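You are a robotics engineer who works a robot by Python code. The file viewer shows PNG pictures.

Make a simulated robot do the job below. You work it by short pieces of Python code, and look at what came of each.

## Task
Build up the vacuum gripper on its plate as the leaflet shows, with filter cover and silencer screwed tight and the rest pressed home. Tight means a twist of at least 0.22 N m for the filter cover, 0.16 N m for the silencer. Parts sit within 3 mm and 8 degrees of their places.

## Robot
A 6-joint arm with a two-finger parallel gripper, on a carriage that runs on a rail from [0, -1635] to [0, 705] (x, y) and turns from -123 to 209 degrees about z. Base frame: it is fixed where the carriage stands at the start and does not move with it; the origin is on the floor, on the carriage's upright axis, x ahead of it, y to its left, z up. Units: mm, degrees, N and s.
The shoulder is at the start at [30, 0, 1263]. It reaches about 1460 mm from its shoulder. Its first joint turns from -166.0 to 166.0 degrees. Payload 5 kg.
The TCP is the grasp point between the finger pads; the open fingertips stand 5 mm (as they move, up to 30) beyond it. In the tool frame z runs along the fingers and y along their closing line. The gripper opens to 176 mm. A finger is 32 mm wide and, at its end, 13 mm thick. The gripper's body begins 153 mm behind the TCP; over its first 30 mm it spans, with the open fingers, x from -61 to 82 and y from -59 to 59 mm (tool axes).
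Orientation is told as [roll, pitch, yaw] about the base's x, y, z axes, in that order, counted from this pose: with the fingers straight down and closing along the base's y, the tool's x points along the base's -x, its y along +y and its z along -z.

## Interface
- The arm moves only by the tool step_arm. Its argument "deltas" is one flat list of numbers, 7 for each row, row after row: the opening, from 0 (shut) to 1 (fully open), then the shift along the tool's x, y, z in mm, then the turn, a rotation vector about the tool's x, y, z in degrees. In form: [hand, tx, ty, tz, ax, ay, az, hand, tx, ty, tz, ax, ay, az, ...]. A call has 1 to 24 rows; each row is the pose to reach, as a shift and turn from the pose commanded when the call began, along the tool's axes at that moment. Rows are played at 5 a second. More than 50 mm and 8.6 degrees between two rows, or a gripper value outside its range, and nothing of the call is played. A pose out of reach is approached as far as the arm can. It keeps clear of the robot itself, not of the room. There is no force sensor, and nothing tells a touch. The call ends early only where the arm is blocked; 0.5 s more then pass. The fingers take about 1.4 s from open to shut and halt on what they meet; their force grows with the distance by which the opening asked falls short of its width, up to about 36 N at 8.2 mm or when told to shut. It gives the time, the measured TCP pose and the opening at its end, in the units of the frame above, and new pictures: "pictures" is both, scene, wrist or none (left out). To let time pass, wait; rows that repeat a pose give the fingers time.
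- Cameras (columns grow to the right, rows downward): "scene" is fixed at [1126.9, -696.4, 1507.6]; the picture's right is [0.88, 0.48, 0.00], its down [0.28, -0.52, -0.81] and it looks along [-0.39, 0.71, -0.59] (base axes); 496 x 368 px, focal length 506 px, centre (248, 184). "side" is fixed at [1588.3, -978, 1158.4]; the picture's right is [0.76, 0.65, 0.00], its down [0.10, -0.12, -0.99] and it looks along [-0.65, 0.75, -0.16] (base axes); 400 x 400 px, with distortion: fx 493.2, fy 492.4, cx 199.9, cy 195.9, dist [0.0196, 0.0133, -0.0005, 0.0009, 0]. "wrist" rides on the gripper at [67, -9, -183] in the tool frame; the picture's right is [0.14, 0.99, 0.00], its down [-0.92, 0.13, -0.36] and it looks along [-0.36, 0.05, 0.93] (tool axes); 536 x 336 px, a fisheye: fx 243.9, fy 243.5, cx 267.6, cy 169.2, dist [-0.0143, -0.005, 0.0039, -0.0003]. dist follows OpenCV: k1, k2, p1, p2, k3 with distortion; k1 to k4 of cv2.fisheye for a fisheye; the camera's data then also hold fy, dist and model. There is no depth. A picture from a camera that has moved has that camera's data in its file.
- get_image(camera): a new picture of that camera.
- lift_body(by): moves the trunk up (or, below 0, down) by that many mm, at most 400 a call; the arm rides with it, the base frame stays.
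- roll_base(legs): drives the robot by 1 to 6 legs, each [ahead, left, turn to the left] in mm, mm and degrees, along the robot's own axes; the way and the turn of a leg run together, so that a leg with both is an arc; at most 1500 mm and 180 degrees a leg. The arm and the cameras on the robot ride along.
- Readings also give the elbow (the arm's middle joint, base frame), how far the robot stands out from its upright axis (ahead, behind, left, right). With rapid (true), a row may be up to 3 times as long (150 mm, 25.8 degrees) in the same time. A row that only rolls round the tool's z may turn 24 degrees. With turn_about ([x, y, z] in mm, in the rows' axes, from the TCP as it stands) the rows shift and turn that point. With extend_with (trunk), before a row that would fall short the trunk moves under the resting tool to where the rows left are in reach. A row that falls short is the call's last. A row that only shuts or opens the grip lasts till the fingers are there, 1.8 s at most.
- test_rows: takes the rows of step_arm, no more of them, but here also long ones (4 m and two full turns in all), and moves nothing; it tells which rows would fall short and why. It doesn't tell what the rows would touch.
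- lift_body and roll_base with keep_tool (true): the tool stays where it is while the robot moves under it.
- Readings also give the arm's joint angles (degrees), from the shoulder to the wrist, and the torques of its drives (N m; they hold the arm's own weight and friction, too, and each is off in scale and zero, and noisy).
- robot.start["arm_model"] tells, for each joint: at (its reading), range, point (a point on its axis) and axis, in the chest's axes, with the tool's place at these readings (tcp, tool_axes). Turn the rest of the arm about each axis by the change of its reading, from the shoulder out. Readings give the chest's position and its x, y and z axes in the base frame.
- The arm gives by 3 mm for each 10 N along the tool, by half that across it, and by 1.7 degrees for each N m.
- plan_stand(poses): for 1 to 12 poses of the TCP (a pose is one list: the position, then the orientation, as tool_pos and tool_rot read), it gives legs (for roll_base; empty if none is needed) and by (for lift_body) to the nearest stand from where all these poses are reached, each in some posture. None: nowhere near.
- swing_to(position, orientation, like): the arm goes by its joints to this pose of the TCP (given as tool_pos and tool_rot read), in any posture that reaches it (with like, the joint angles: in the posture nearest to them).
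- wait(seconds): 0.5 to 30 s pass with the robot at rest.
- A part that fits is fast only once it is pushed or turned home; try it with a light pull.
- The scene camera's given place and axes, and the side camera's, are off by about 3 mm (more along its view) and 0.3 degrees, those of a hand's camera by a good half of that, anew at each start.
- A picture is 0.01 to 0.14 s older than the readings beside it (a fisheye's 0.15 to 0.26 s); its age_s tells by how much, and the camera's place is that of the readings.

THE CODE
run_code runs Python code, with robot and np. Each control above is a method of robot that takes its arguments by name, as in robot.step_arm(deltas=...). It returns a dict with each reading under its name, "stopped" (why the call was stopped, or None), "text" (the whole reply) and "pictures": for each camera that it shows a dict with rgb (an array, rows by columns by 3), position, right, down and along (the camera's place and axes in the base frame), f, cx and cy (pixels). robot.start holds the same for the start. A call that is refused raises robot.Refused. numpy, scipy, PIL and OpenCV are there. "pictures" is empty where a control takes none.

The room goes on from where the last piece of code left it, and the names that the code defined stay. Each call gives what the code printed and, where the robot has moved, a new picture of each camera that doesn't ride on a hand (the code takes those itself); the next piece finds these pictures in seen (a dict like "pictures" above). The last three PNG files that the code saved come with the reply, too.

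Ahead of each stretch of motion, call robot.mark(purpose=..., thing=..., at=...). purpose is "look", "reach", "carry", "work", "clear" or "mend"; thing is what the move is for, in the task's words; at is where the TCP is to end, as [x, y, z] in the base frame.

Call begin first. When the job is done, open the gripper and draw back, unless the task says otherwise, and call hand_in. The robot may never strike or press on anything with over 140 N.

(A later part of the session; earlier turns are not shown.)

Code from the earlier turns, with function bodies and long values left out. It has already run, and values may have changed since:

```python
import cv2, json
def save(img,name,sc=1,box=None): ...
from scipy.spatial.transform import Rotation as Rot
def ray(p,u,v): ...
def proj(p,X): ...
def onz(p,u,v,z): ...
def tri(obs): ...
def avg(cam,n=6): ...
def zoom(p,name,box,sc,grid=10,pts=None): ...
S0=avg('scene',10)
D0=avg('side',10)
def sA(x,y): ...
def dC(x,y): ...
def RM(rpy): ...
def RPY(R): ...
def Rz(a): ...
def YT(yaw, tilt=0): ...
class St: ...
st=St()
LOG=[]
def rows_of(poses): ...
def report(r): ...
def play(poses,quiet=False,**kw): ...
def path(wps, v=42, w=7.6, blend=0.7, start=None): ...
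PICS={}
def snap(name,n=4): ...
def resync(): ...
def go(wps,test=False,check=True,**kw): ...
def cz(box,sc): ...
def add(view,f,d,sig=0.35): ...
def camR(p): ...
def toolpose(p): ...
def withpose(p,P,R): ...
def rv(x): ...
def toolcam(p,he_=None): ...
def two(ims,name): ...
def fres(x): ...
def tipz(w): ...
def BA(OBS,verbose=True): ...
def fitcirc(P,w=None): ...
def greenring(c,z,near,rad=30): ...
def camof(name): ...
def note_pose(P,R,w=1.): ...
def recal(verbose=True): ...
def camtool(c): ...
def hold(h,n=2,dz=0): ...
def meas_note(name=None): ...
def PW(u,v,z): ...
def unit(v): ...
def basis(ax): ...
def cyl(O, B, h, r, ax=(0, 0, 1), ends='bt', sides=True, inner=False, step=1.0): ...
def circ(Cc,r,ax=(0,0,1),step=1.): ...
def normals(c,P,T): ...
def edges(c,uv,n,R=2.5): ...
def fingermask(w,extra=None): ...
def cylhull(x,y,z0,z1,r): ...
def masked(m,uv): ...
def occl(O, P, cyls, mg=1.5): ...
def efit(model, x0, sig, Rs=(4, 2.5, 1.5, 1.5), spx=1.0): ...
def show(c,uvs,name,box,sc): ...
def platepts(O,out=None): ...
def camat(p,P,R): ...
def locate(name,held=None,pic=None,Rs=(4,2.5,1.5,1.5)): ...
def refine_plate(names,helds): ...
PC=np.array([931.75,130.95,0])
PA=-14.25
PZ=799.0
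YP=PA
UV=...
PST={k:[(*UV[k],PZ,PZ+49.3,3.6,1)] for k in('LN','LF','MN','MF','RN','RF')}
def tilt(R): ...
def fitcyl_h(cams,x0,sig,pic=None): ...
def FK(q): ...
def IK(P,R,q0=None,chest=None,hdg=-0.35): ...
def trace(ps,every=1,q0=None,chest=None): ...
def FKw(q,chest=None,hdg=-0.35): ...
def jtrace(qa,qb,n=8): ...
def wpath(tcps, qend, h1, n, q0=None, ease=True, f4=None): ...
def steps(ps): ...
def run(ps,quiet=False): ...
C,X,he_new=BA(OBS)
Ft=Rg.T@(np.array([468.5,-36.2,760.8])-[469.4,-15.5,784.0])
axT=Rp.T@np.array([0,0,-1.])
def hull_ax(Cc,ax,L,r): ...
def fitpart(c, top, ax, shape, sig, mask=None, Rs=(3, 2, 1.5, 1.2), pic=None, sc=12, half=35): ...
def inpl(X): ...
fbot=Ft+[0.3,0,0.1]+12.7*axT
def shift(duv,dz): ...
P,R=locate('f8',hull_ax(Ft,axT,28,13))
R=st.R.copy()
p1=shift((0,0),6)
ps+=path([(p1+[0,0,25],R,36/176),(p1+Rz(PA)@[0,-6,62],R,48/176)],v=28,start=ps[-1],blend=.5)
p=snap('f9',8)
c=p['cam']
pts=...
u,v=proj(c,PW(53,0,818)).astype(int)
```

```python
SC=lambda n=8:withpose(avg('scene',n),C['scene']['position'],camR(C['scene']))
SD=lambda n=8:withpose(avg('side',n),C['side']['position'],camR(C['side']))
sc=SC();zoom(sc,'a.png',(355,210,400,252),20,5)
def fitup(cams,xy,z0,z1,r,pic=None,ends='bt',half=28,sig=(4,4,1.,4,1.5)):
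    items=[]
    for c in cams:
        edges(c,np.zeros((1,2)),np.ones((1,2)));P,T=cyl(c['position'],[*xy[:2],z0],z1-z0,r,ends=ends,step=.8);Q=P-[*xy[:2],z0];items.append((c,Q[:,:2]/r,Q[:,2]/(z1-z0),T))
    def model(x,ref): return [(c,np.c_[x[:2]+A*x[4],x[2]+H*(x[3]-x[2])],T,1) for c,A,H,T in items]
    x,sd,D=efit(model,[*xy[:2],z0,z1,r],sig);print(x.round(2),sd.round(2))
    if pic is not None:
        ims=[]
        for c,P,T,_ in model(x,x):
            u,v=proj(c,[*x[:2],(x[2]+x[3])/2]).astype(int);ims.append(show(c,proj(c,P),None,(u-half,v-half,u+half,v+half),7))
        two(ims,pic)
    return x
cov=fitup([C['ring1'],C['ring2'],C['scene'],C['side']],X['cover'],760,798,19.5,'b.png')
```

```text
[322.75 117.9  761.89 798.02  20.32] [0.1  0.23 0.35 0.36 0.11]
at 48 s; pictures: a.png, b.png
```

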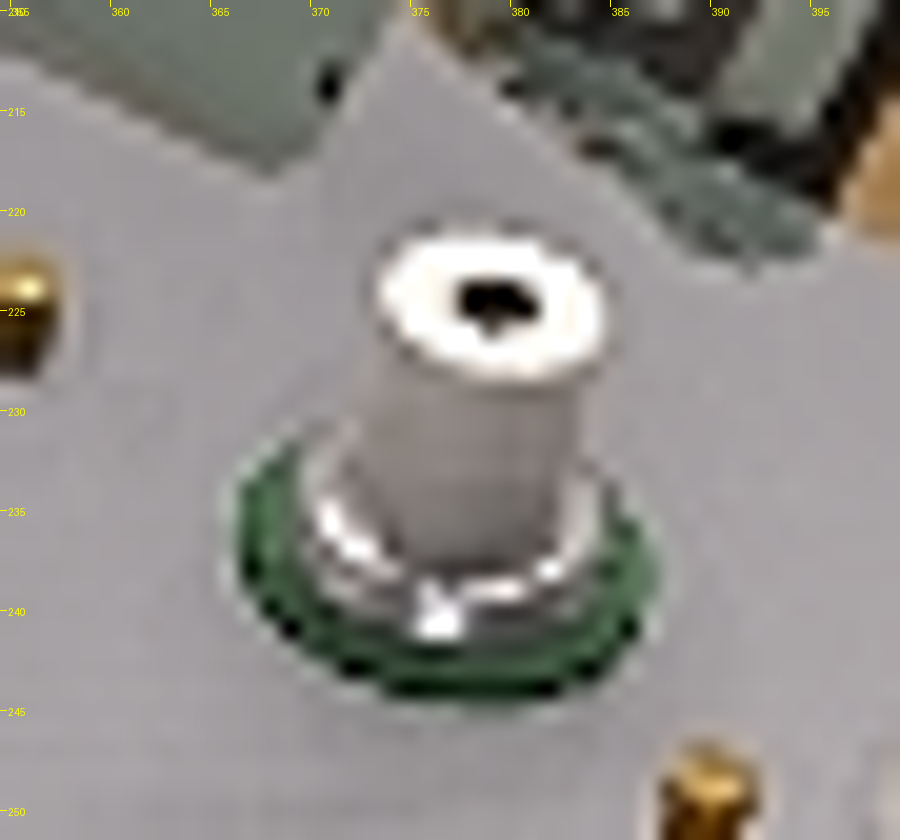

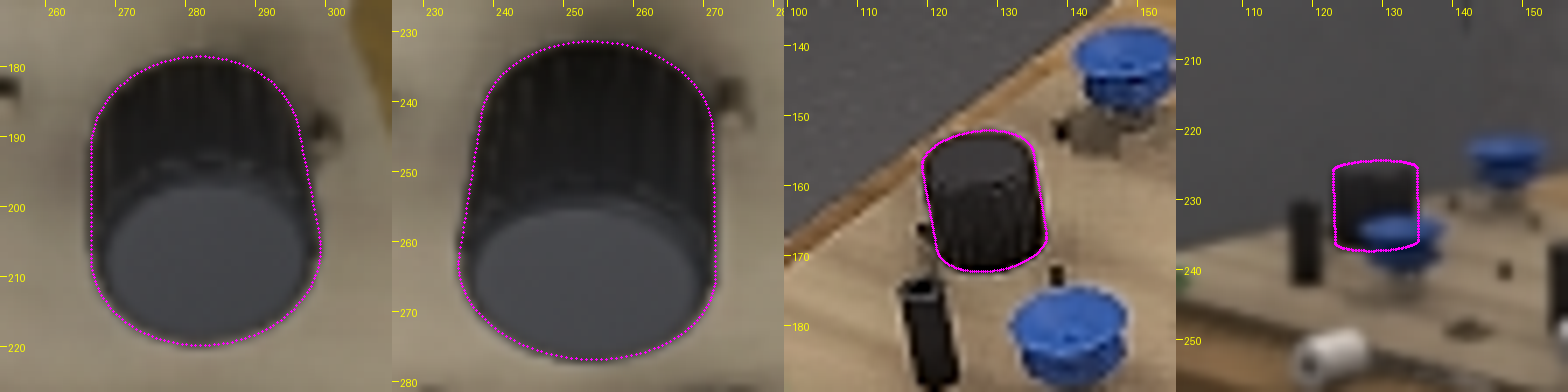

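```python
PST['fb']=[(*UV['fb'],PZ,PZ+5,21,0),(*UV['fb'],PZ,811,16,0),(*UV['fb'],811,837,11,0)]
robot.mark(purpose='reach',thing='filter cover',at=[323,118,809])
wp=[((700,100,905),YT(-45,-15),54/176),((345,118,880),YT(15),58/176),((323,118,846),YT(20),58/176,25)]
ps=path(wp);trace(ps,3);run(ps)
p=snap('c1',6);meas_note('c1');recal()
c=camof('c1');x=fitup([c],cov[:2],761,798,20.3,'a.png',half=45,sig=(4,4,.5,.5,.3))
```

```text
0 [973.  89. 907.] [33. 65. 48. 42. 86. 60.] 0.0
3 [889.  92. 906.] [32. 58. 60. 30. 84. 43.] 0.0
6 [798.  96. 906.] [30. 50. 74. 18. 76. 27.] 0.0
9 [707. 100. 905.] [28. 41. 91.  6. 63. 14.] 0.0
12 [589. 106. 897.] [ 31.  33. 110.   1.  48.  -6.] 0.0
15 [470. 112. 889.] [ 35.  25. 127.  -2.  33. -28.] 0.0
18 [353. 118. 878.] [ 44.  20. 142.  -1.  19. -58.] 0.0
21 [323. 118. 846.] [ 47.  23. 146.   0.  12. -67.] 0.0
t 52.6 pos [322.1 119.2 847. ] d [-0.9  1.2  1. ] drot [ 0.07 -0.19  0.1 ] w 57.9 stop None 
  q [47.1, 22.5, 0.0, 145.8, 0.8, 11.6, -68.3] tq [-1.67, -32.24, 0.69, -5.71, -0.13, 0.27, 0.13] chest 1048.0
recal [-0.2   0.2   0.19  0.01  0.   -0.01]
[321.94 118.   760.97 798.04  20.33] [0.21 0.16 0.49 0.49 0.12]
at 53 s; pictures: scene, side, a.png
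```

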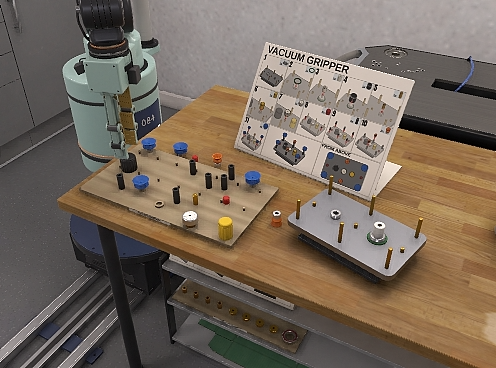

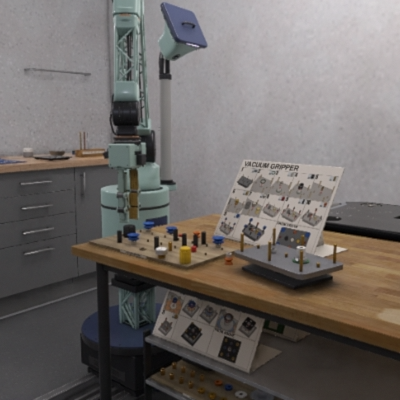

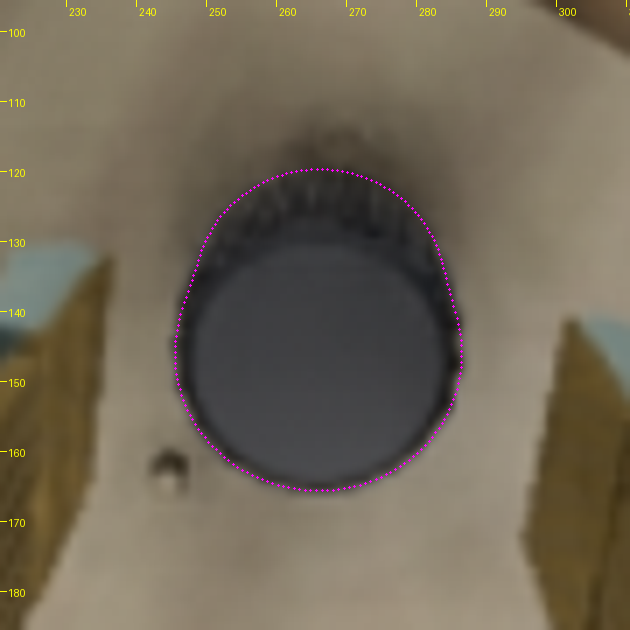

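```python
Pt=toolpose(PICS['c1'])[0];d=np.r_[x[:2]-Pt[:2],0];print(d)
Gc=st.p+d*.8;Gc[2]=809.5
ps=path([(Gc,None,54/176)],v=16,blend=.5);trace(ps);print(robot.test_rows(deltas=rows_of(ps))['text'])
```

```text
[ 0.12605007 -0.83596189  0.        ]
0 [323. 118. 842.] [ 47.  23. 146.   0.  11. -67.] 0.0
1 [323. 118. 828.] [ 47.  25. 146.   0.   9. -67.] 0.0
2 [323. 118. 813.] [ 47.  27. 147.   0.   7. -67.] 0.0
3 [323. 118. 810.] [ 47.  27. 147.   0.   6. -67.] 0.0
every row is in reach
at 53 s; pictures: scene, side
```

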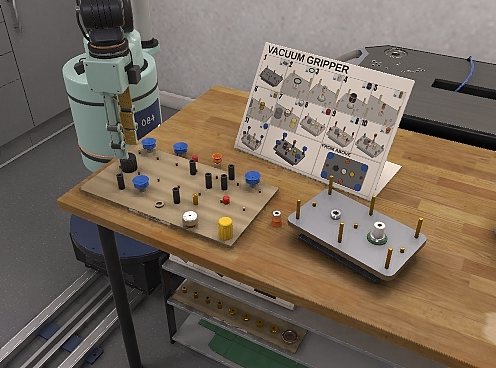

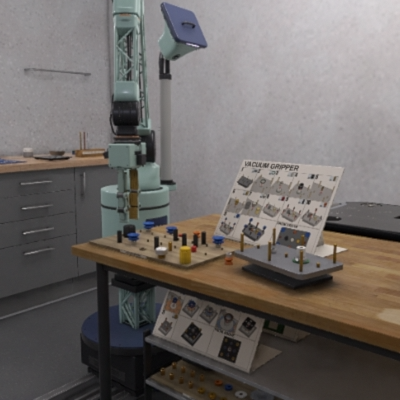

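```python
ps=path([(Gc,None,52/176)],v=16,blend=.5)
ps+=[(Gc,st.R,43/176),(Gc,st.R,35.5/176),(Gc,st.R,35.5/176)]
run(ps)
p=snap('c2',6);Pg=toolpose(p)[0];print(Pg)
tc=toolcam(p);zb=Pg[2]-760.5
def inhand(p,ztop,shape,xy=(0,0),pic='b.png',sig=(1.5,.6,.3,.3,.3,.01),fm=True,half=35,sc=12):
    tc=toolcam(p);m=None
    if fm:
        m=np.zeros((336,536),np.uint8);w=p['w']
        for sy in(1,-1): cv2.fillConvexPoly(m,cv2.convexHull(np.round(proj(tc,np.array([(a*16,sy*y,z) for a in(1,-1) for y in(w/2-.3,w/2+14) for z in(-60,30.3)]))).astype(np.int32)),1)
    return fitpart(tc,[*xy,ztop],[0,0,-1.],shape,sig,mask=m,pic=pic,half=half,sc=sc)[:2]
COV=[('cyl',-37.5,0,20.3,'bt',True)]
top,ax=inhand(p,zb-37.5,COV);print(top,ax,zb)
```

```text
t 55.1 pos [322.1 117.8 809.9] d [-0.8  0.3  0.4] drot [0.09 0.03 0.01] w 40.6 stop None 
  q [47.1, 27.1, 0.0, 146.6, 0.6, 6.3, -68.2] tq [-1.5, -36.81, 2.35, -4.09, -0.48, 0.13, 0.35] chest 1048.0
[322.41696788 116.47127819 810.37978083]
part shift [-1.    0.16 -0.02  0.06  0.01 -0.    0.03] sd [0.19 0.15 0.3  0.28 0.29 0.01]
[-0.99984328  0.15628655 12.35938687] [-0.0000881   0.00102333 -0.99999947] 49.87978083257849
at 55 s; pictures: scene, side, b.png
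```

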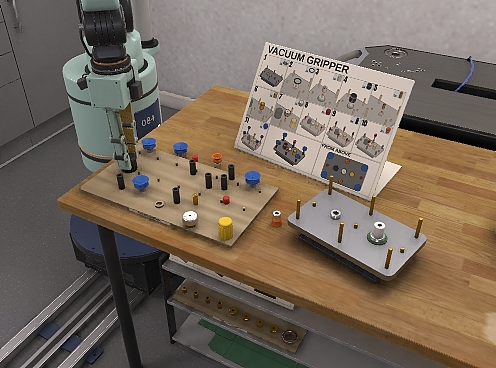

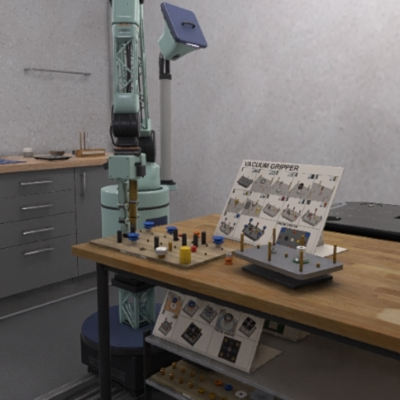

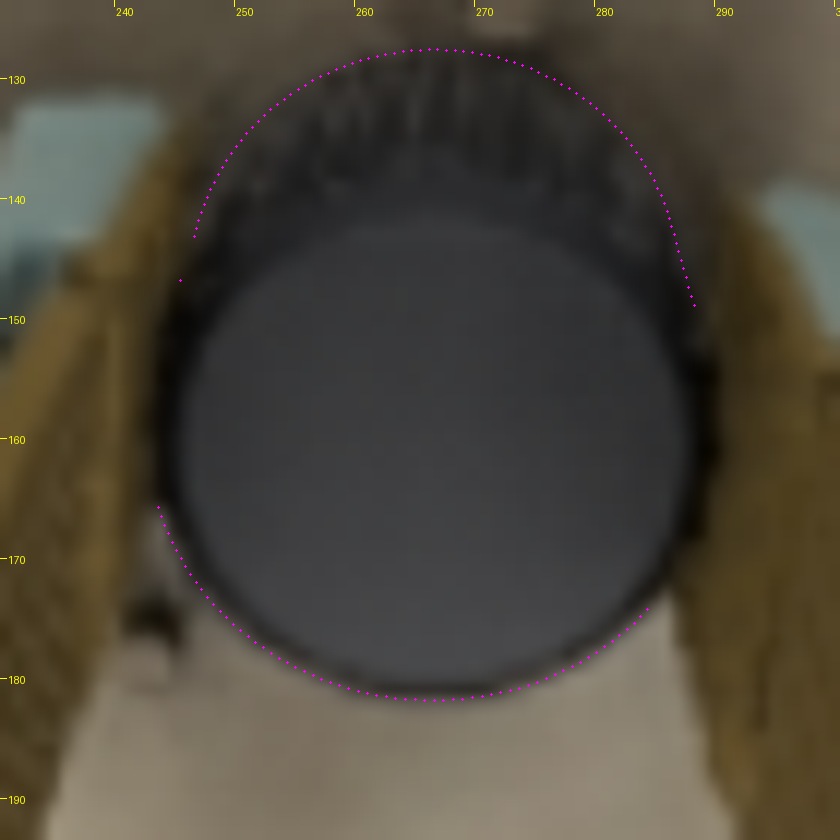

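```python
robot.mark(purpose='carry',thing='filter cover',at=list(PW(53,0,866)))
ch=np.array([-1.0,0.,49.9]);Y0=144;R1=YT(Y0);T1=PW(53,0,816)-R1@ch
wp=[(st.p+[2,0,45],None,None,28),((400,118,915),YT(35),None),(T1+[-10,0,58],R1,None),(T1+[0,0,34],R1,None,20),(T1,R1,None,12)]
ps=path(wp);print(len(ps));run(ps)
p=snap('c3',6);HC=cylhull(-1,0,8,51,22)
P,R=locate('c3',HC,'a.png');top,ax=inhand(p,49.9-37.5,COV);ch=top-37.5*ax;print(ch,inpl(P+R@ch),tilt(R@Rz(Y0-YP)))
```

```text
25
t 60.9 pos [984.6 116.6 865.1] d [ 0.7 -0.7 -0.8] drot [ 0.02 -0.14  0.2 ] w 40.6 stop None 
  q [18.2, 56.3, 0.0, 60.7, 0.1, 63.0, -162.6] tq [-1.62, -75.79, 1.89, -20.24, -0.22, 0.16, 0.47] chest 1048.0
c3 fix [ 0.12  0.56  0.44 -0.01 -0.06  0.02] sd [0.16 0.19 0.36] tool in plate axes [ 54.98  -1.01 865.84] rms 0.43 n 373
part shift [-0.04  0.02 -0.06  0.14  0.14  0.    0.63] sd [0.18 0.17 0.3  0.27 0.29 0.01]
[ 0.05330572 -0.07436575 49.84037937] [ 55.21  -0.92 816.  ] [ 0.   -0.18  0.12]
at 61 s; pictures: scene, side, a.png, b.png
```

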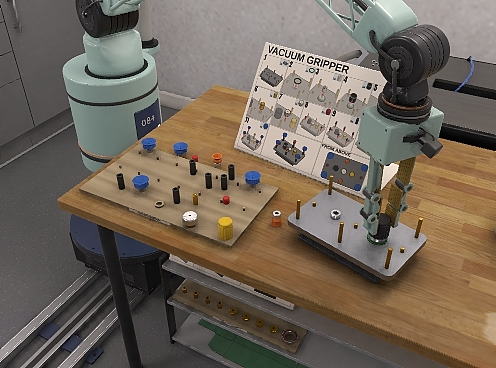

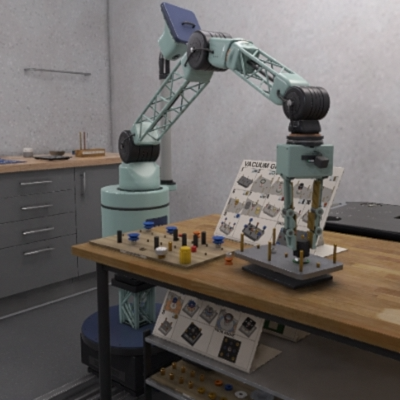

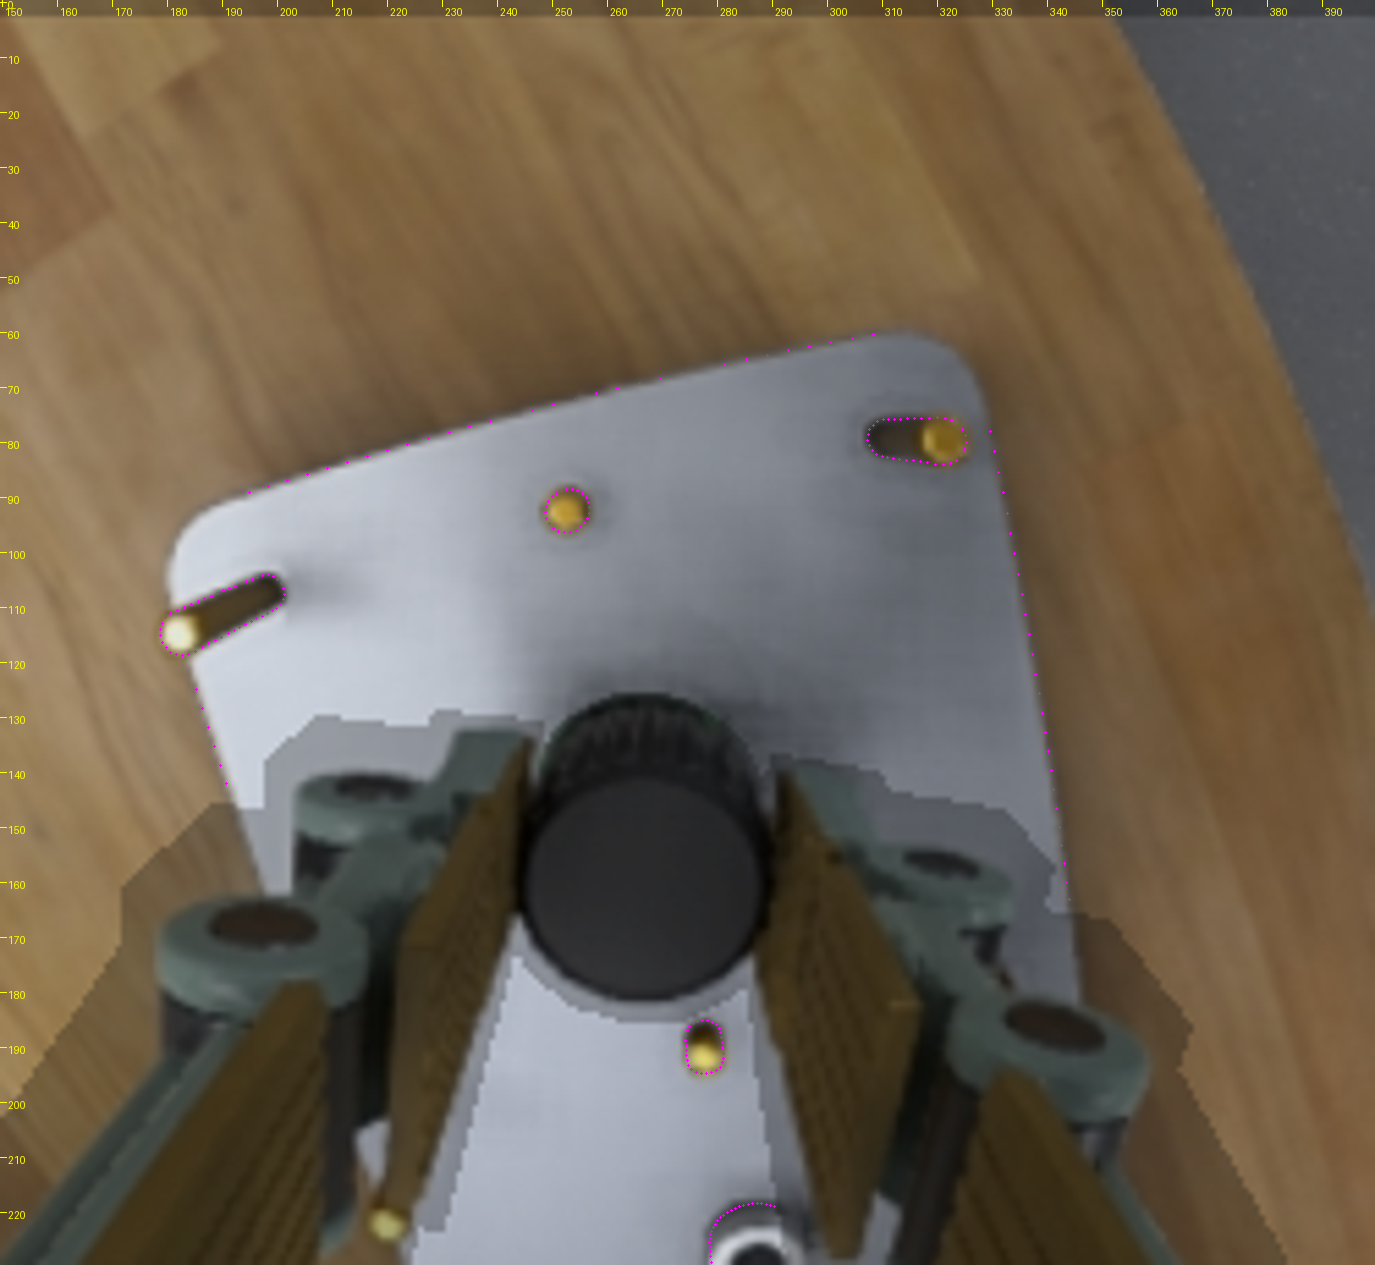

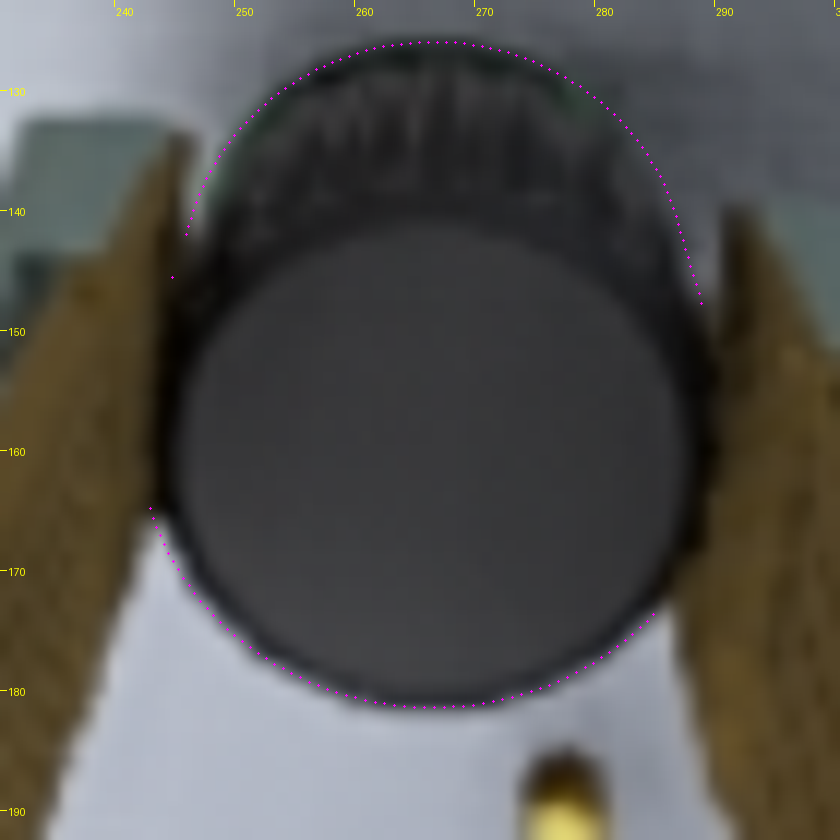

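```python
COV=[('cyl',-37.5,0,20.5,'t',False),('circ',2.2,17.8)]
for n in('c2','c3'):
    top,ax=inhand(PICS[n],49.9-37.5,COV,xy=(-.8,0),sig=(1.5,.6,.3,.05,.05,.01));print(top)
ch=np.array([top[0],0.05,49.9]);b=inpl(P+R@ch);print(b)
robot.mark(purpose='work',thing='filter cover',at=list(PW(53,0,853)))
go([(shift(np.array([53,0])-b[:2],-2.5),None,None,2.5),(shift(np.array([53,0])-b[:2],-9.5),None,None,3.5)],blend=.4)
p=snap('c4',6);P,R=locate('c4',HC);top,ax=inhand(p,49.9-37.5,COV,xy=(-.8,0),sig=(1.5,.6,.3,.05,.05,.01));print(top,inpl(P+R@ch))
```

```text
part shift [-0.18  0.15  0.   -0.    0.    0.   -0.12] sd [0.15 0.09 0.3  0.05 0.05 0.01]
[-0.98340637  0.15337913 12.40397899]
part shift [-0.17  0.12  0.01 -0.    0.    0.   -0.25] sd [0.15 0.1  0.3  0.05 0.05 0.01]
[-0.97209614  0.11970313 12.41394371]
[ 54.21  -0.66 815.94]
t 62.0 pos [983.1 116.7 856.5] d [ 0.2 -1.6  0.1] drot [-0.   0.   0.2] w 39.8 stop None 
  q [18.0, 56.5, 0.0, 61.3, 0.0, 62.1, -162.5] tq [-2.49, -75.22, 1.79, -20.62, -0.57, -0.01, 0.46] chest 1048.0
c4 fix [ 0.39  1.11  0.64 -0.01 -0.04 -0.  ] sd [0.14 0.18 0.35] tool in plate axes [ 52.92   0.14 857.2 ] rms 0.43 n 360
part shift [-0.14  0.14  0.01 -0.    0.    0.   -0.23] sd [0.15 0.1  0.3  0.05 0.05 0.01]
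[-0.94014774  0.14346687 12.41215433] [ 52.07   0.46 807.3 ]
at 62 s; pictures: scene, side, b.png
```

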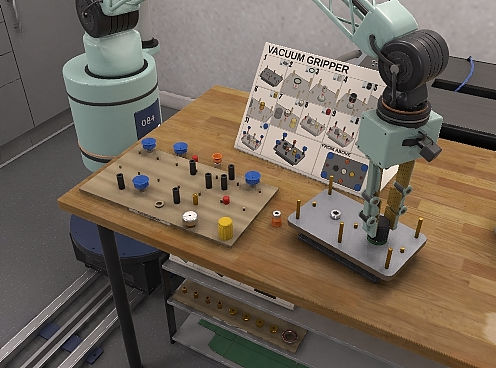

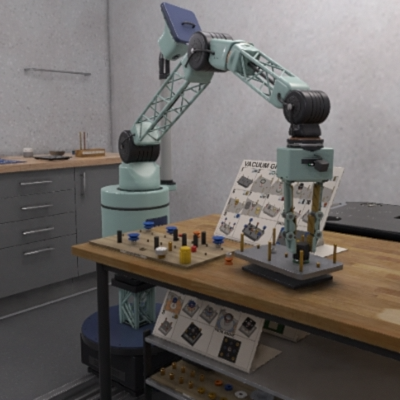

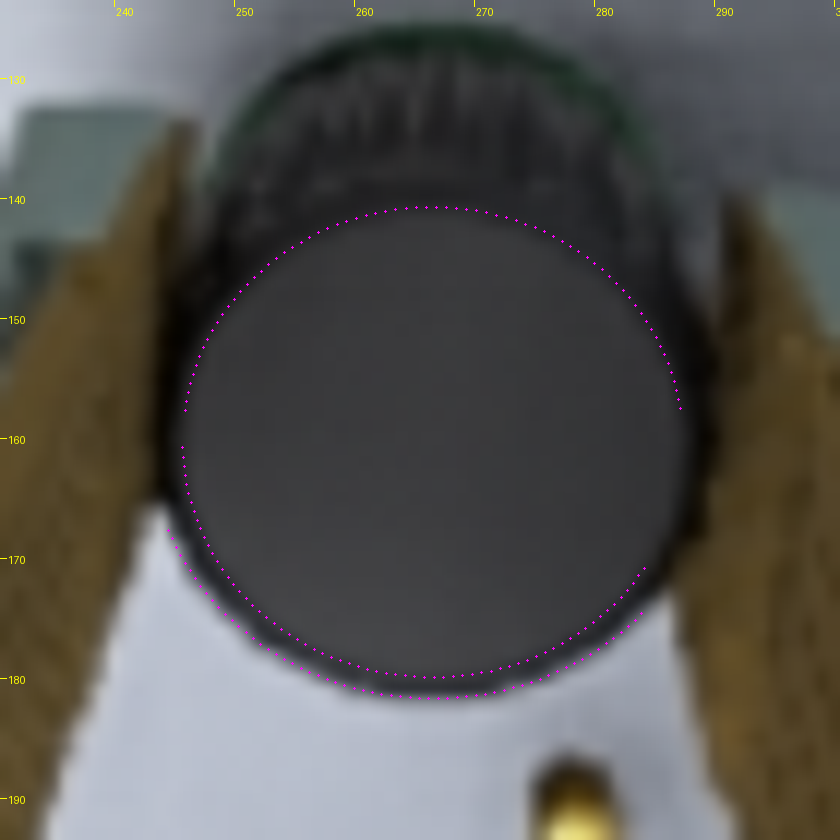

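```python
go([(shift((.6,-.3),-4),None,None,2.5)],blend=.4)
p=snap('c5',6);P,R=locate('c5',HC);top,ax=inhand(p,49.9-37.5,COV,xy=(-.8,0),sig=(1.5,.6,.3,.05,.05,.01),pic=None);print(top,inpl(P+R@ch),'cmd',inpl(st.p))
```

```text
t 62.7 pos [983.2 116.8 856.5] d [-0.2 -1.   4.1] drot [-0.08  0.06  0.2 ] w 39.8 stop None 
  q [18.0, 56.6, 0.0, 61.2, -0.1, 62.3, -162.4] tq [-4.53, -66.73, 0.96, -16.25, 0.2, -1.31, 0.43] chest 1048.1
c5 fix [ 0.01  0.88 -0.56 -0.03 -0.1   0.  ] sd [0.14 0.17 0.36] tool in plate axes [ 52.73  -0.1  856.03] rms 0.42 n 356
part shift [-0.12  0.13  0.01 -0.    0.   -0.   -0.23] sd [0.15 0.11 0.3  0.05 0.05 0.01]
[-0.91586545  0.12950348 12.41304362] [ 51.89   0.14 806.13] cmd [ 53.32  -0.01 852.4 ]
at 63 s; pictures: scene, side
```

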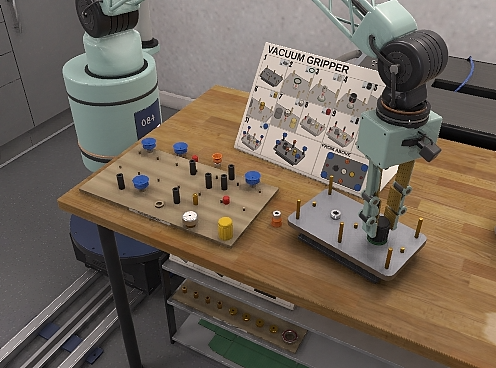

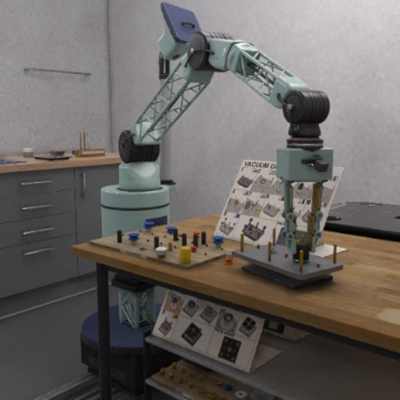

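```python
def turn(deg,piv,dz=0,rate=8.4):
    n=int(np.ceil(abs(deg)/rate));c=st.p+st.R@piv;ps=[]
    for i in range(1,n+1):
        R=Rz(-deg*i/n)@st.R;ps.append((c+[0,0,dz*i/n]-R@piv,R,st.h))
    return run(ps)
piv=np.array([-.55,0,0])
turn(200,piv,-0.8)
p=snap('c6',6);P,R=locate('c6',HC,'a.png');print('yaw',RPY(R)[2],'cmd',RPY(st.R)[2],inpl(st.p))
two([zoom(PICS[n],None,(235,115,300,190),11) for n in('c5','c6')],'b.png')
```

```text
Traceback (most recent call last):
  File "code50", line 8, in <module>
    turn(200,piv,-0.8)
    ~~~~^^^^^^^^^^^^^^
  File "code50", line 6, in turn
    return run(ps)
  File "code32", line 6, in run
    assert 'every row is in reach' in t,t
           ^^^^^^^^^^^^^^^^^^^^^^^^^^^^
AssertionError: would fall short: row 22, 23, 24 (row 22: joint 6 at its end (1 is at the shoulder); short by 1.0 mm and 166.0 degrees; another posture of the arm reaches the last pose; with extend_with the robot looks for a place from which the rows are in reach)
at 63 s; pictures: scene, side
```

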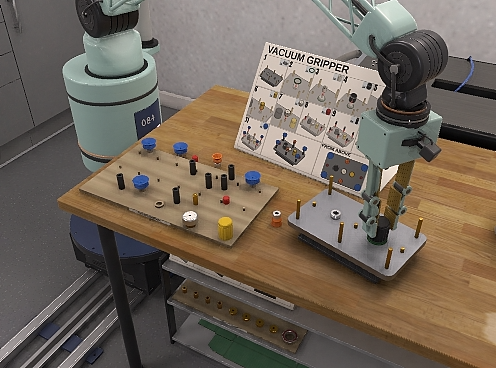

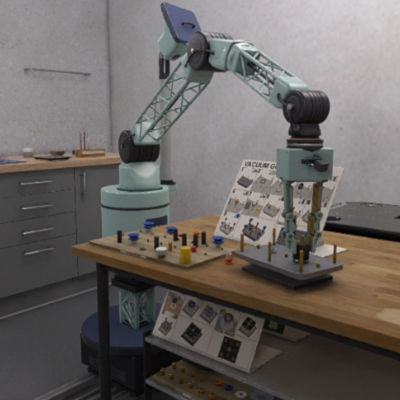

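```python
def rows_of(poses):
    out=[];prev=np.zeros(3)
    for p,R,h in poses:
        t=st.R.T@(np.asarray(p)-st.p);a=Rot.from_matrix(st.R.T@R).as_rotvec(degrees=True);n=np.linalg.norm(a)
        if n>1e-6:
            b=a-360*a/n
            if np.linalg.norm(b-prev)<np.linalg.norm(a-prev): a=b
        prev=a;out+=[float(np.clip(h,0,1)),*map(float,t),*map(float,a)]
    return out
turn(200,piv,-0.8)
p=snap('c6',6);P,R=locate('c6',HC,'a.png');print('yaw',RPY(R)[2],'cmd',RPY(st.R)[2],inpl(st.p))
two([zoom(PICS[n],None,(235,115,300,190),11) for n in('c5','c6')],'b.png')
```

```text
t 67.9 pos [981.6 117.9 855.1] d [-1.1 -0.7  3.5] drot [-0.2   0.47  0.  ] w 39.8 stop None 
  q [17.9, 56.8, 0.0, 61.0, -0.4, 62.6, 37.9] tq [-3.11, -71.81, -0.17, -20.42, 0.05, -2.26, 0.27] chest 1048.0
c6 fix [ 0.22 -2.23 -0.01 -0.03 -0.04 -0.05] sd [0.23 0.21 0.64] tool in plate axes [ 51.76  -2.35 855.06] rms 0.68 n 165
yaw -56.07339694047803 cmd -56.0 [ 52.4    0.56 851.6 ]
at 68 s; pictures: scene, side, a.png, b.png
```

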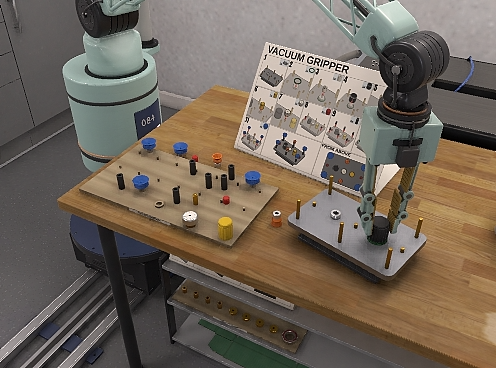

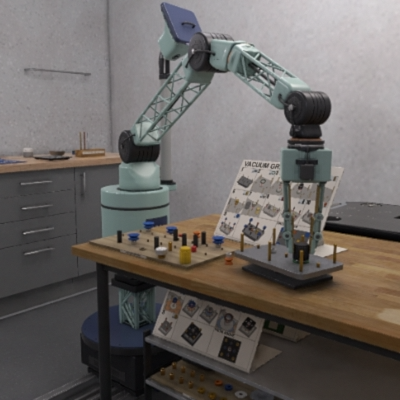

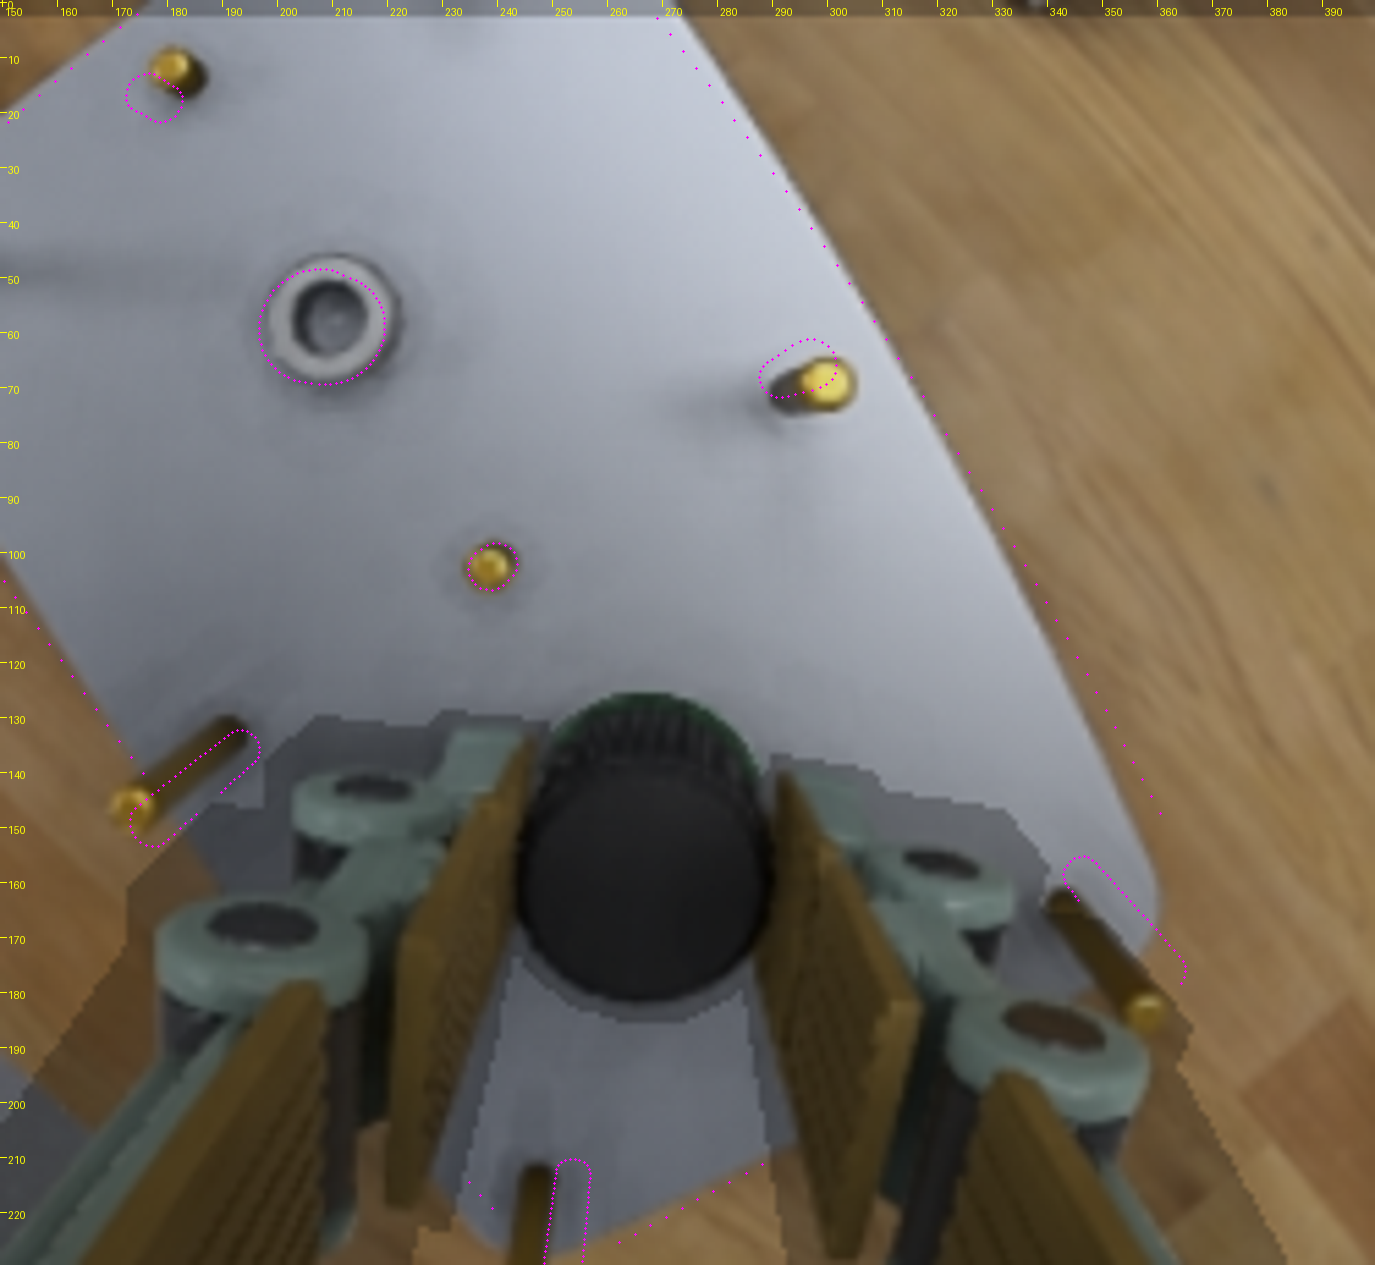

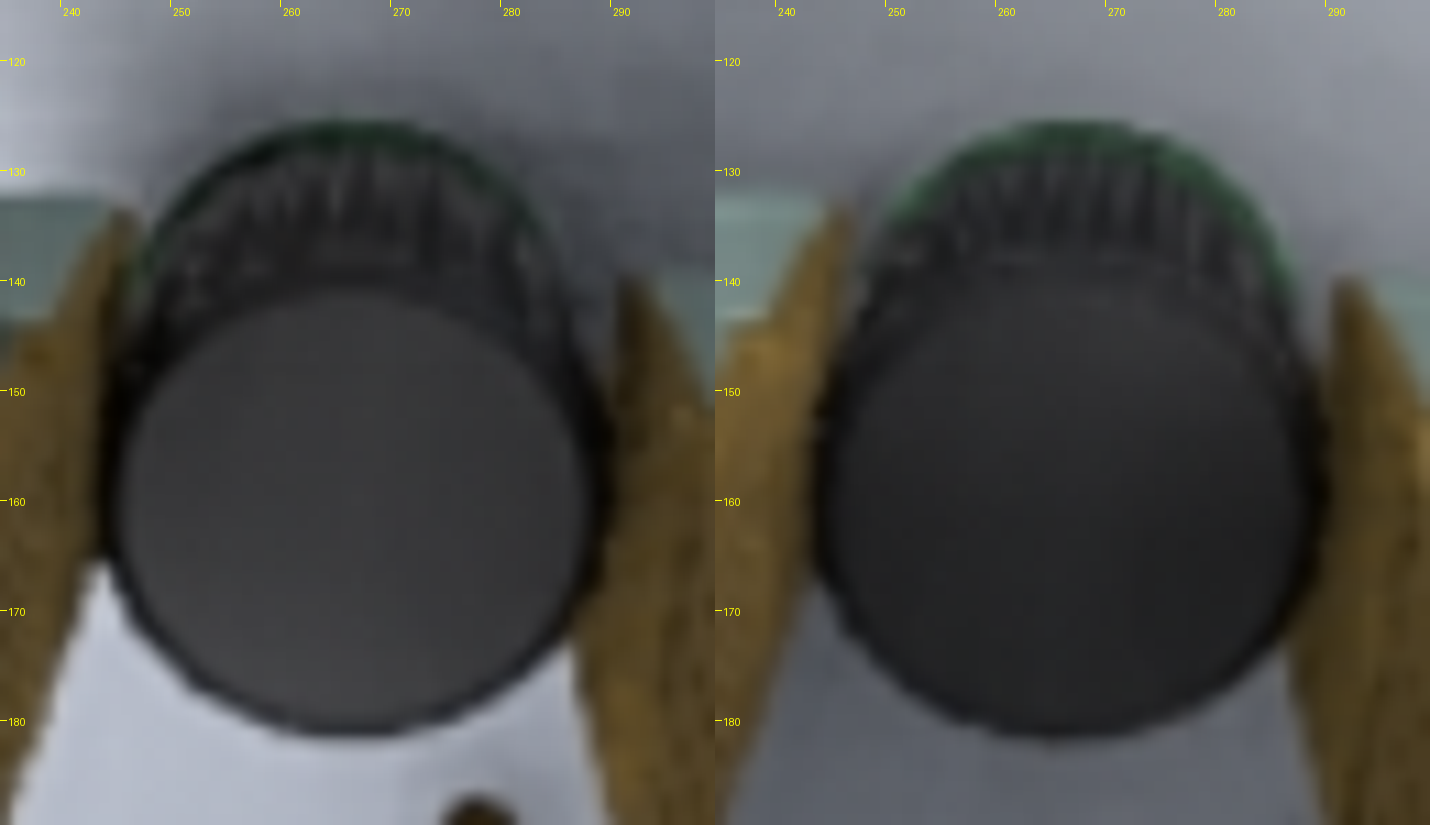

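```python
def plate_from(c,mask=None,rng=np.arange(-8,8.1,1.),Rs=(4,2.5,1.5,1.5),piv=(53,0)):
    # plate pose (x,y,angle) seen from a camera whose pose is taken as right
    edges(c,np.zeros((1,2)),np.ones((1,2)));P,T,lab=platepts(c['position'])
    if mask is not None: k=~masked(mask,proj(c,P));P,T=P[k],T[k]
    cc=PW(*piv,0)
    def model(x,ref): return [(c,(P-cc)@Rz(x[2]).T+cc+[x[0],x[1],0],T@Rz(x[2]).T,1)]
    best=None
    for a in rng:
        _,Q,TT,_=model([0,0,a],0)[0];uv,n=normals(c,Q,TT);d,w=edges(c,uv,n,2);sc_=(w*np.exp(-d*d/2)).sum()
        if best is None or sc_>best[0]: best=(sc_,a)
    x,sd,D=efit(model,[0,0,best[1]],[4,4,4],Rs)
    pc=Rz(x[2])@(PC-cc)+cc+[x[0],x[1],0];print('plate move',x.round(2),sd.round(2),'centre',pc.round(2),'angle',round(PA+x[2],2))
    return pc,PA+x[2]
pc,pa=plate_from(camof('c6'),fingermask(40,HC))
sc=SC()
plate_from(C['scene']);plate_from(sc)
two([zoom(S0,None,(280,180,435,290),5),zoom(sc,None,(280,180,435,290),5)],'a.png')
two([zoom(D0,None,(230,225,350,295),6),zoom(SD(),None,(230,225,350,295),6)],'b.png')
for l in LOG[-14:]: print(l[3]['joint angles'][6],l[3]['joint torques'][6])
```

```text
plate move [-1.37 -0.64 -3.17] [0.11 0.1  0.05] centre [931.18 133.13   0.  ] angle -17.42
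plate move [ 1.16 -3.02 -0.12] [0.12 0.33 0.08] centre [932.94 128.03   0.  ] angle -14.37
plate move [ 1.23 -2.88 -0.14] [0.12 0.34 0.09] centre [933.01 128.2    0.  ] angle -14.39
6.1 0.42
-0.2 0.33
58.8 0.38
58.6 0.33
58.1 0.45
57.9 0.56
60.8 0.32
-68.3 0.13
-68.2 0.35
-162.6 0.48
-162.6 0.47
-162.5 0.46
-162.4 0.43
37.9 0.27
at 68 s; pictures: a.png, b.png
```

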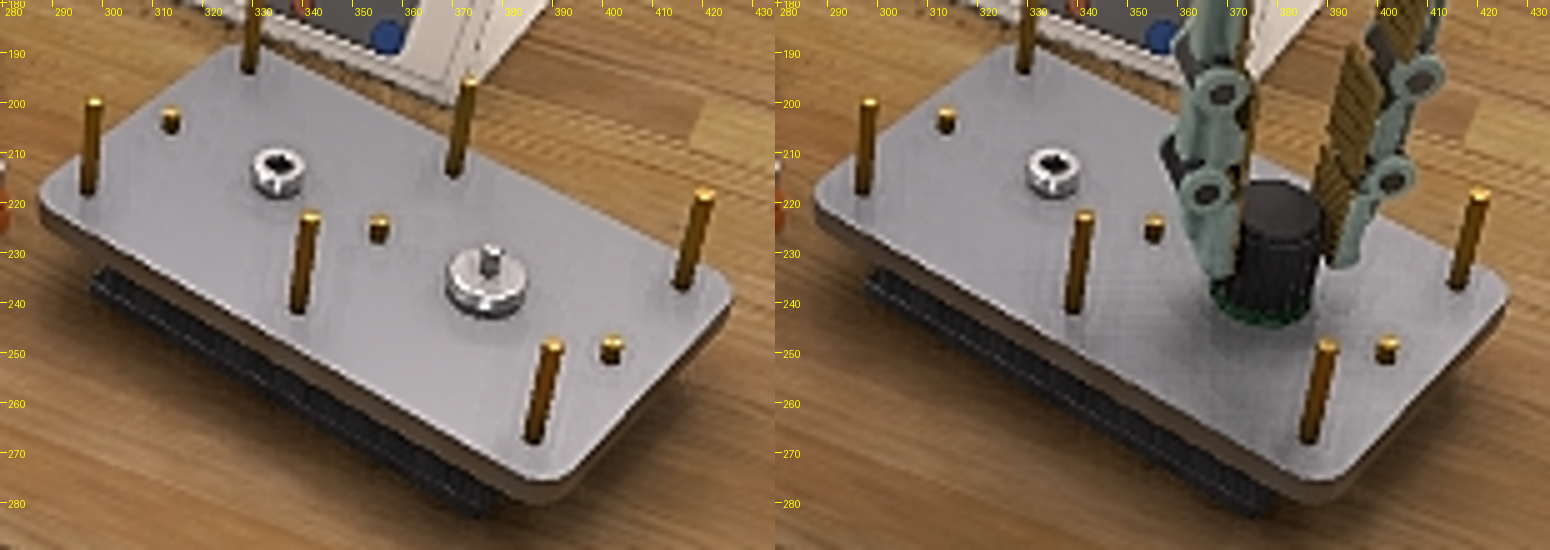

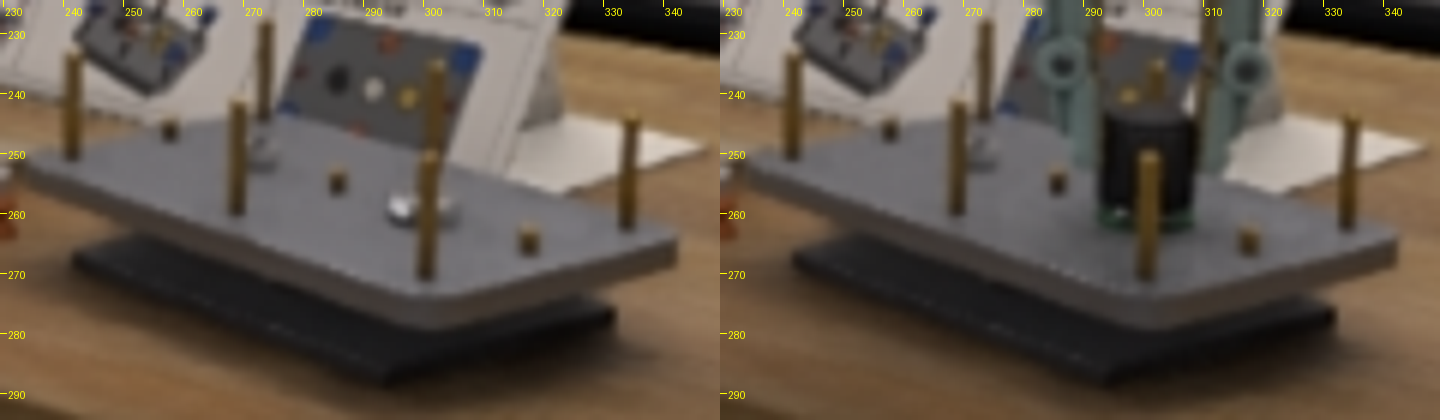

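```python
def turn(deg,piv,dz=0,rate=8.4,quiet=False):
    n=int(np.ceil(abs(deg)/rate+.6));c=st.p+st.R@piv;ps=[]
    w=np.ones(n);w[-1]=.4;u=np.cumsum(w)/w.sum()
    for f in list(u)+[1.]:
        R=Rz(-deg*f)@st.R;ps.append((c+[0,0,dz*f]-R@piv,R,st.h))
    return run(ps,quiet)
def scheck(name):
    p=snap(name,4);P,R=locate(name,HC);print('  yaw seen',RPY(R)[2].round(2),'read',st.last['tool_rot'][2],'cmd',RPY(st.R)[2].round(2),'J6 torque',st.last['joint torques'][6]);return P,R
turn(62,piv,-.3);scheck('c7')
```

```text
t 69.8 pos [982.7 119.1 854.6] d [-0.5  0.5  3.3] drot [-0.22  0.23  0.4 ] w 39.8 stop None 
  q [17.9, 56.7, 0.0, 61.2, -0.3, 62.3, 99.5] tq [-3.05, -72.21, 1.89, -18.01, -0.04, -1.71, 0.5] chest 1048.0
c7 fix [ 0.96 -0.75 -1.03  0.09  0.05  0.75] sd [0.21 0.17 0.34] tool in plate axes [ 52.7    0.38 853.38] rms 0.47 n 422
  yaw seen -116.84 read -117.6 cmd -118.0 J6 torque 0.5
at 70 s; pictures: scene, side
```

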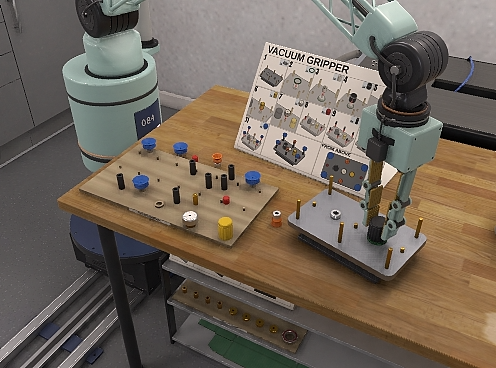

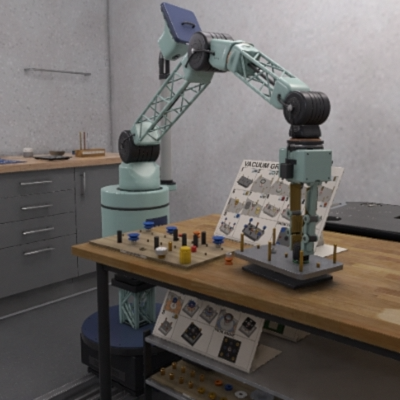

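```python
turn(35,piv,-.2);scheck('c8')
two([zoom(PICS[n],None,(240,120,295,160),9) for n in('c5','c7','c8')],'b.png')
```

```text
t 71.2 pos [982.9 118.8 854.3] d [-0.6  0.4  3.2] drot [-0.09 -0.05  0.3 ] w 39.8 stop None 
  q [18.0, 56.6, 0.0, 61.4, 0.0, 61.9, 134.3] tq [-4.5, -71.36, 1.73, -19.99, -0.01, -1.03, 0.42] chest 1048.0
c8 fix [ 0.03 -0.61 -0.78  0.    0.    0.08] sd [0.13 0.14 0.33] tool in plate axes [ 52.37   0.36 853.75] rms 0.33 n 423
  yaw seen -152.66 read -152.7 cmd -153.0 J6 torque 0.42
at 71 s; pictures: scene, side, b.png
```

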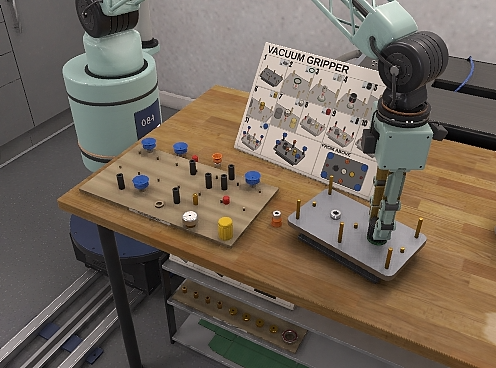

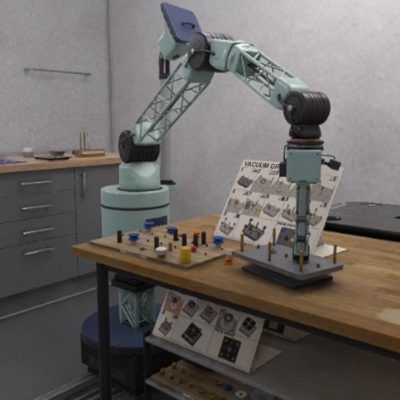

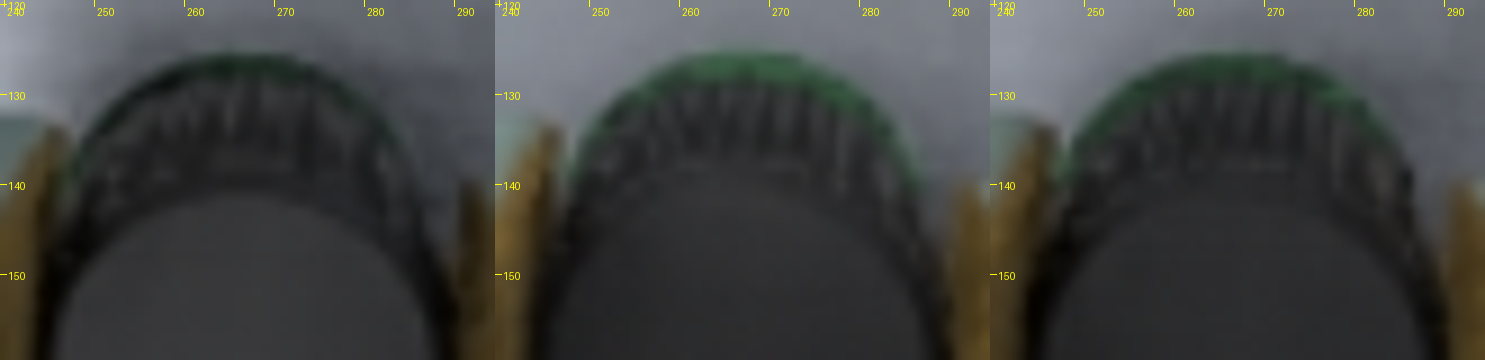

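```python
turn(35,piv,-.2);scheck('c9')
two([zoom(PICS[n],None,(240,120,295,160),9) for n in('c7','c8','c9')],'b.png')
```

```text
t 72.4 pos [982.5 117.1 852.7] d [-1.  -1.   1.8] drot [0.01 0.1  0.2 ] w 39.8 stop None 
  q [18.0, 56.7, 0.0, 61.2, -0.1, 62.1, 169.4] tq [-5.06, -70.03, 1.57, -19.89, 0.57, -1.07, 0.51] chest 1048.0
c9 fix [-0.47 -3.68 -0.57  0.   -0.05  0.16] sd [0.18 0.28 0.44] tool in plate axes [ 53.29  -4.47 853.15] rms 0.66 n 258
  yaw seen 172.36 read 172.2 cmd 172.0 J6 torque 0.51
at 72 s; pictures: scene, side, b.png
```

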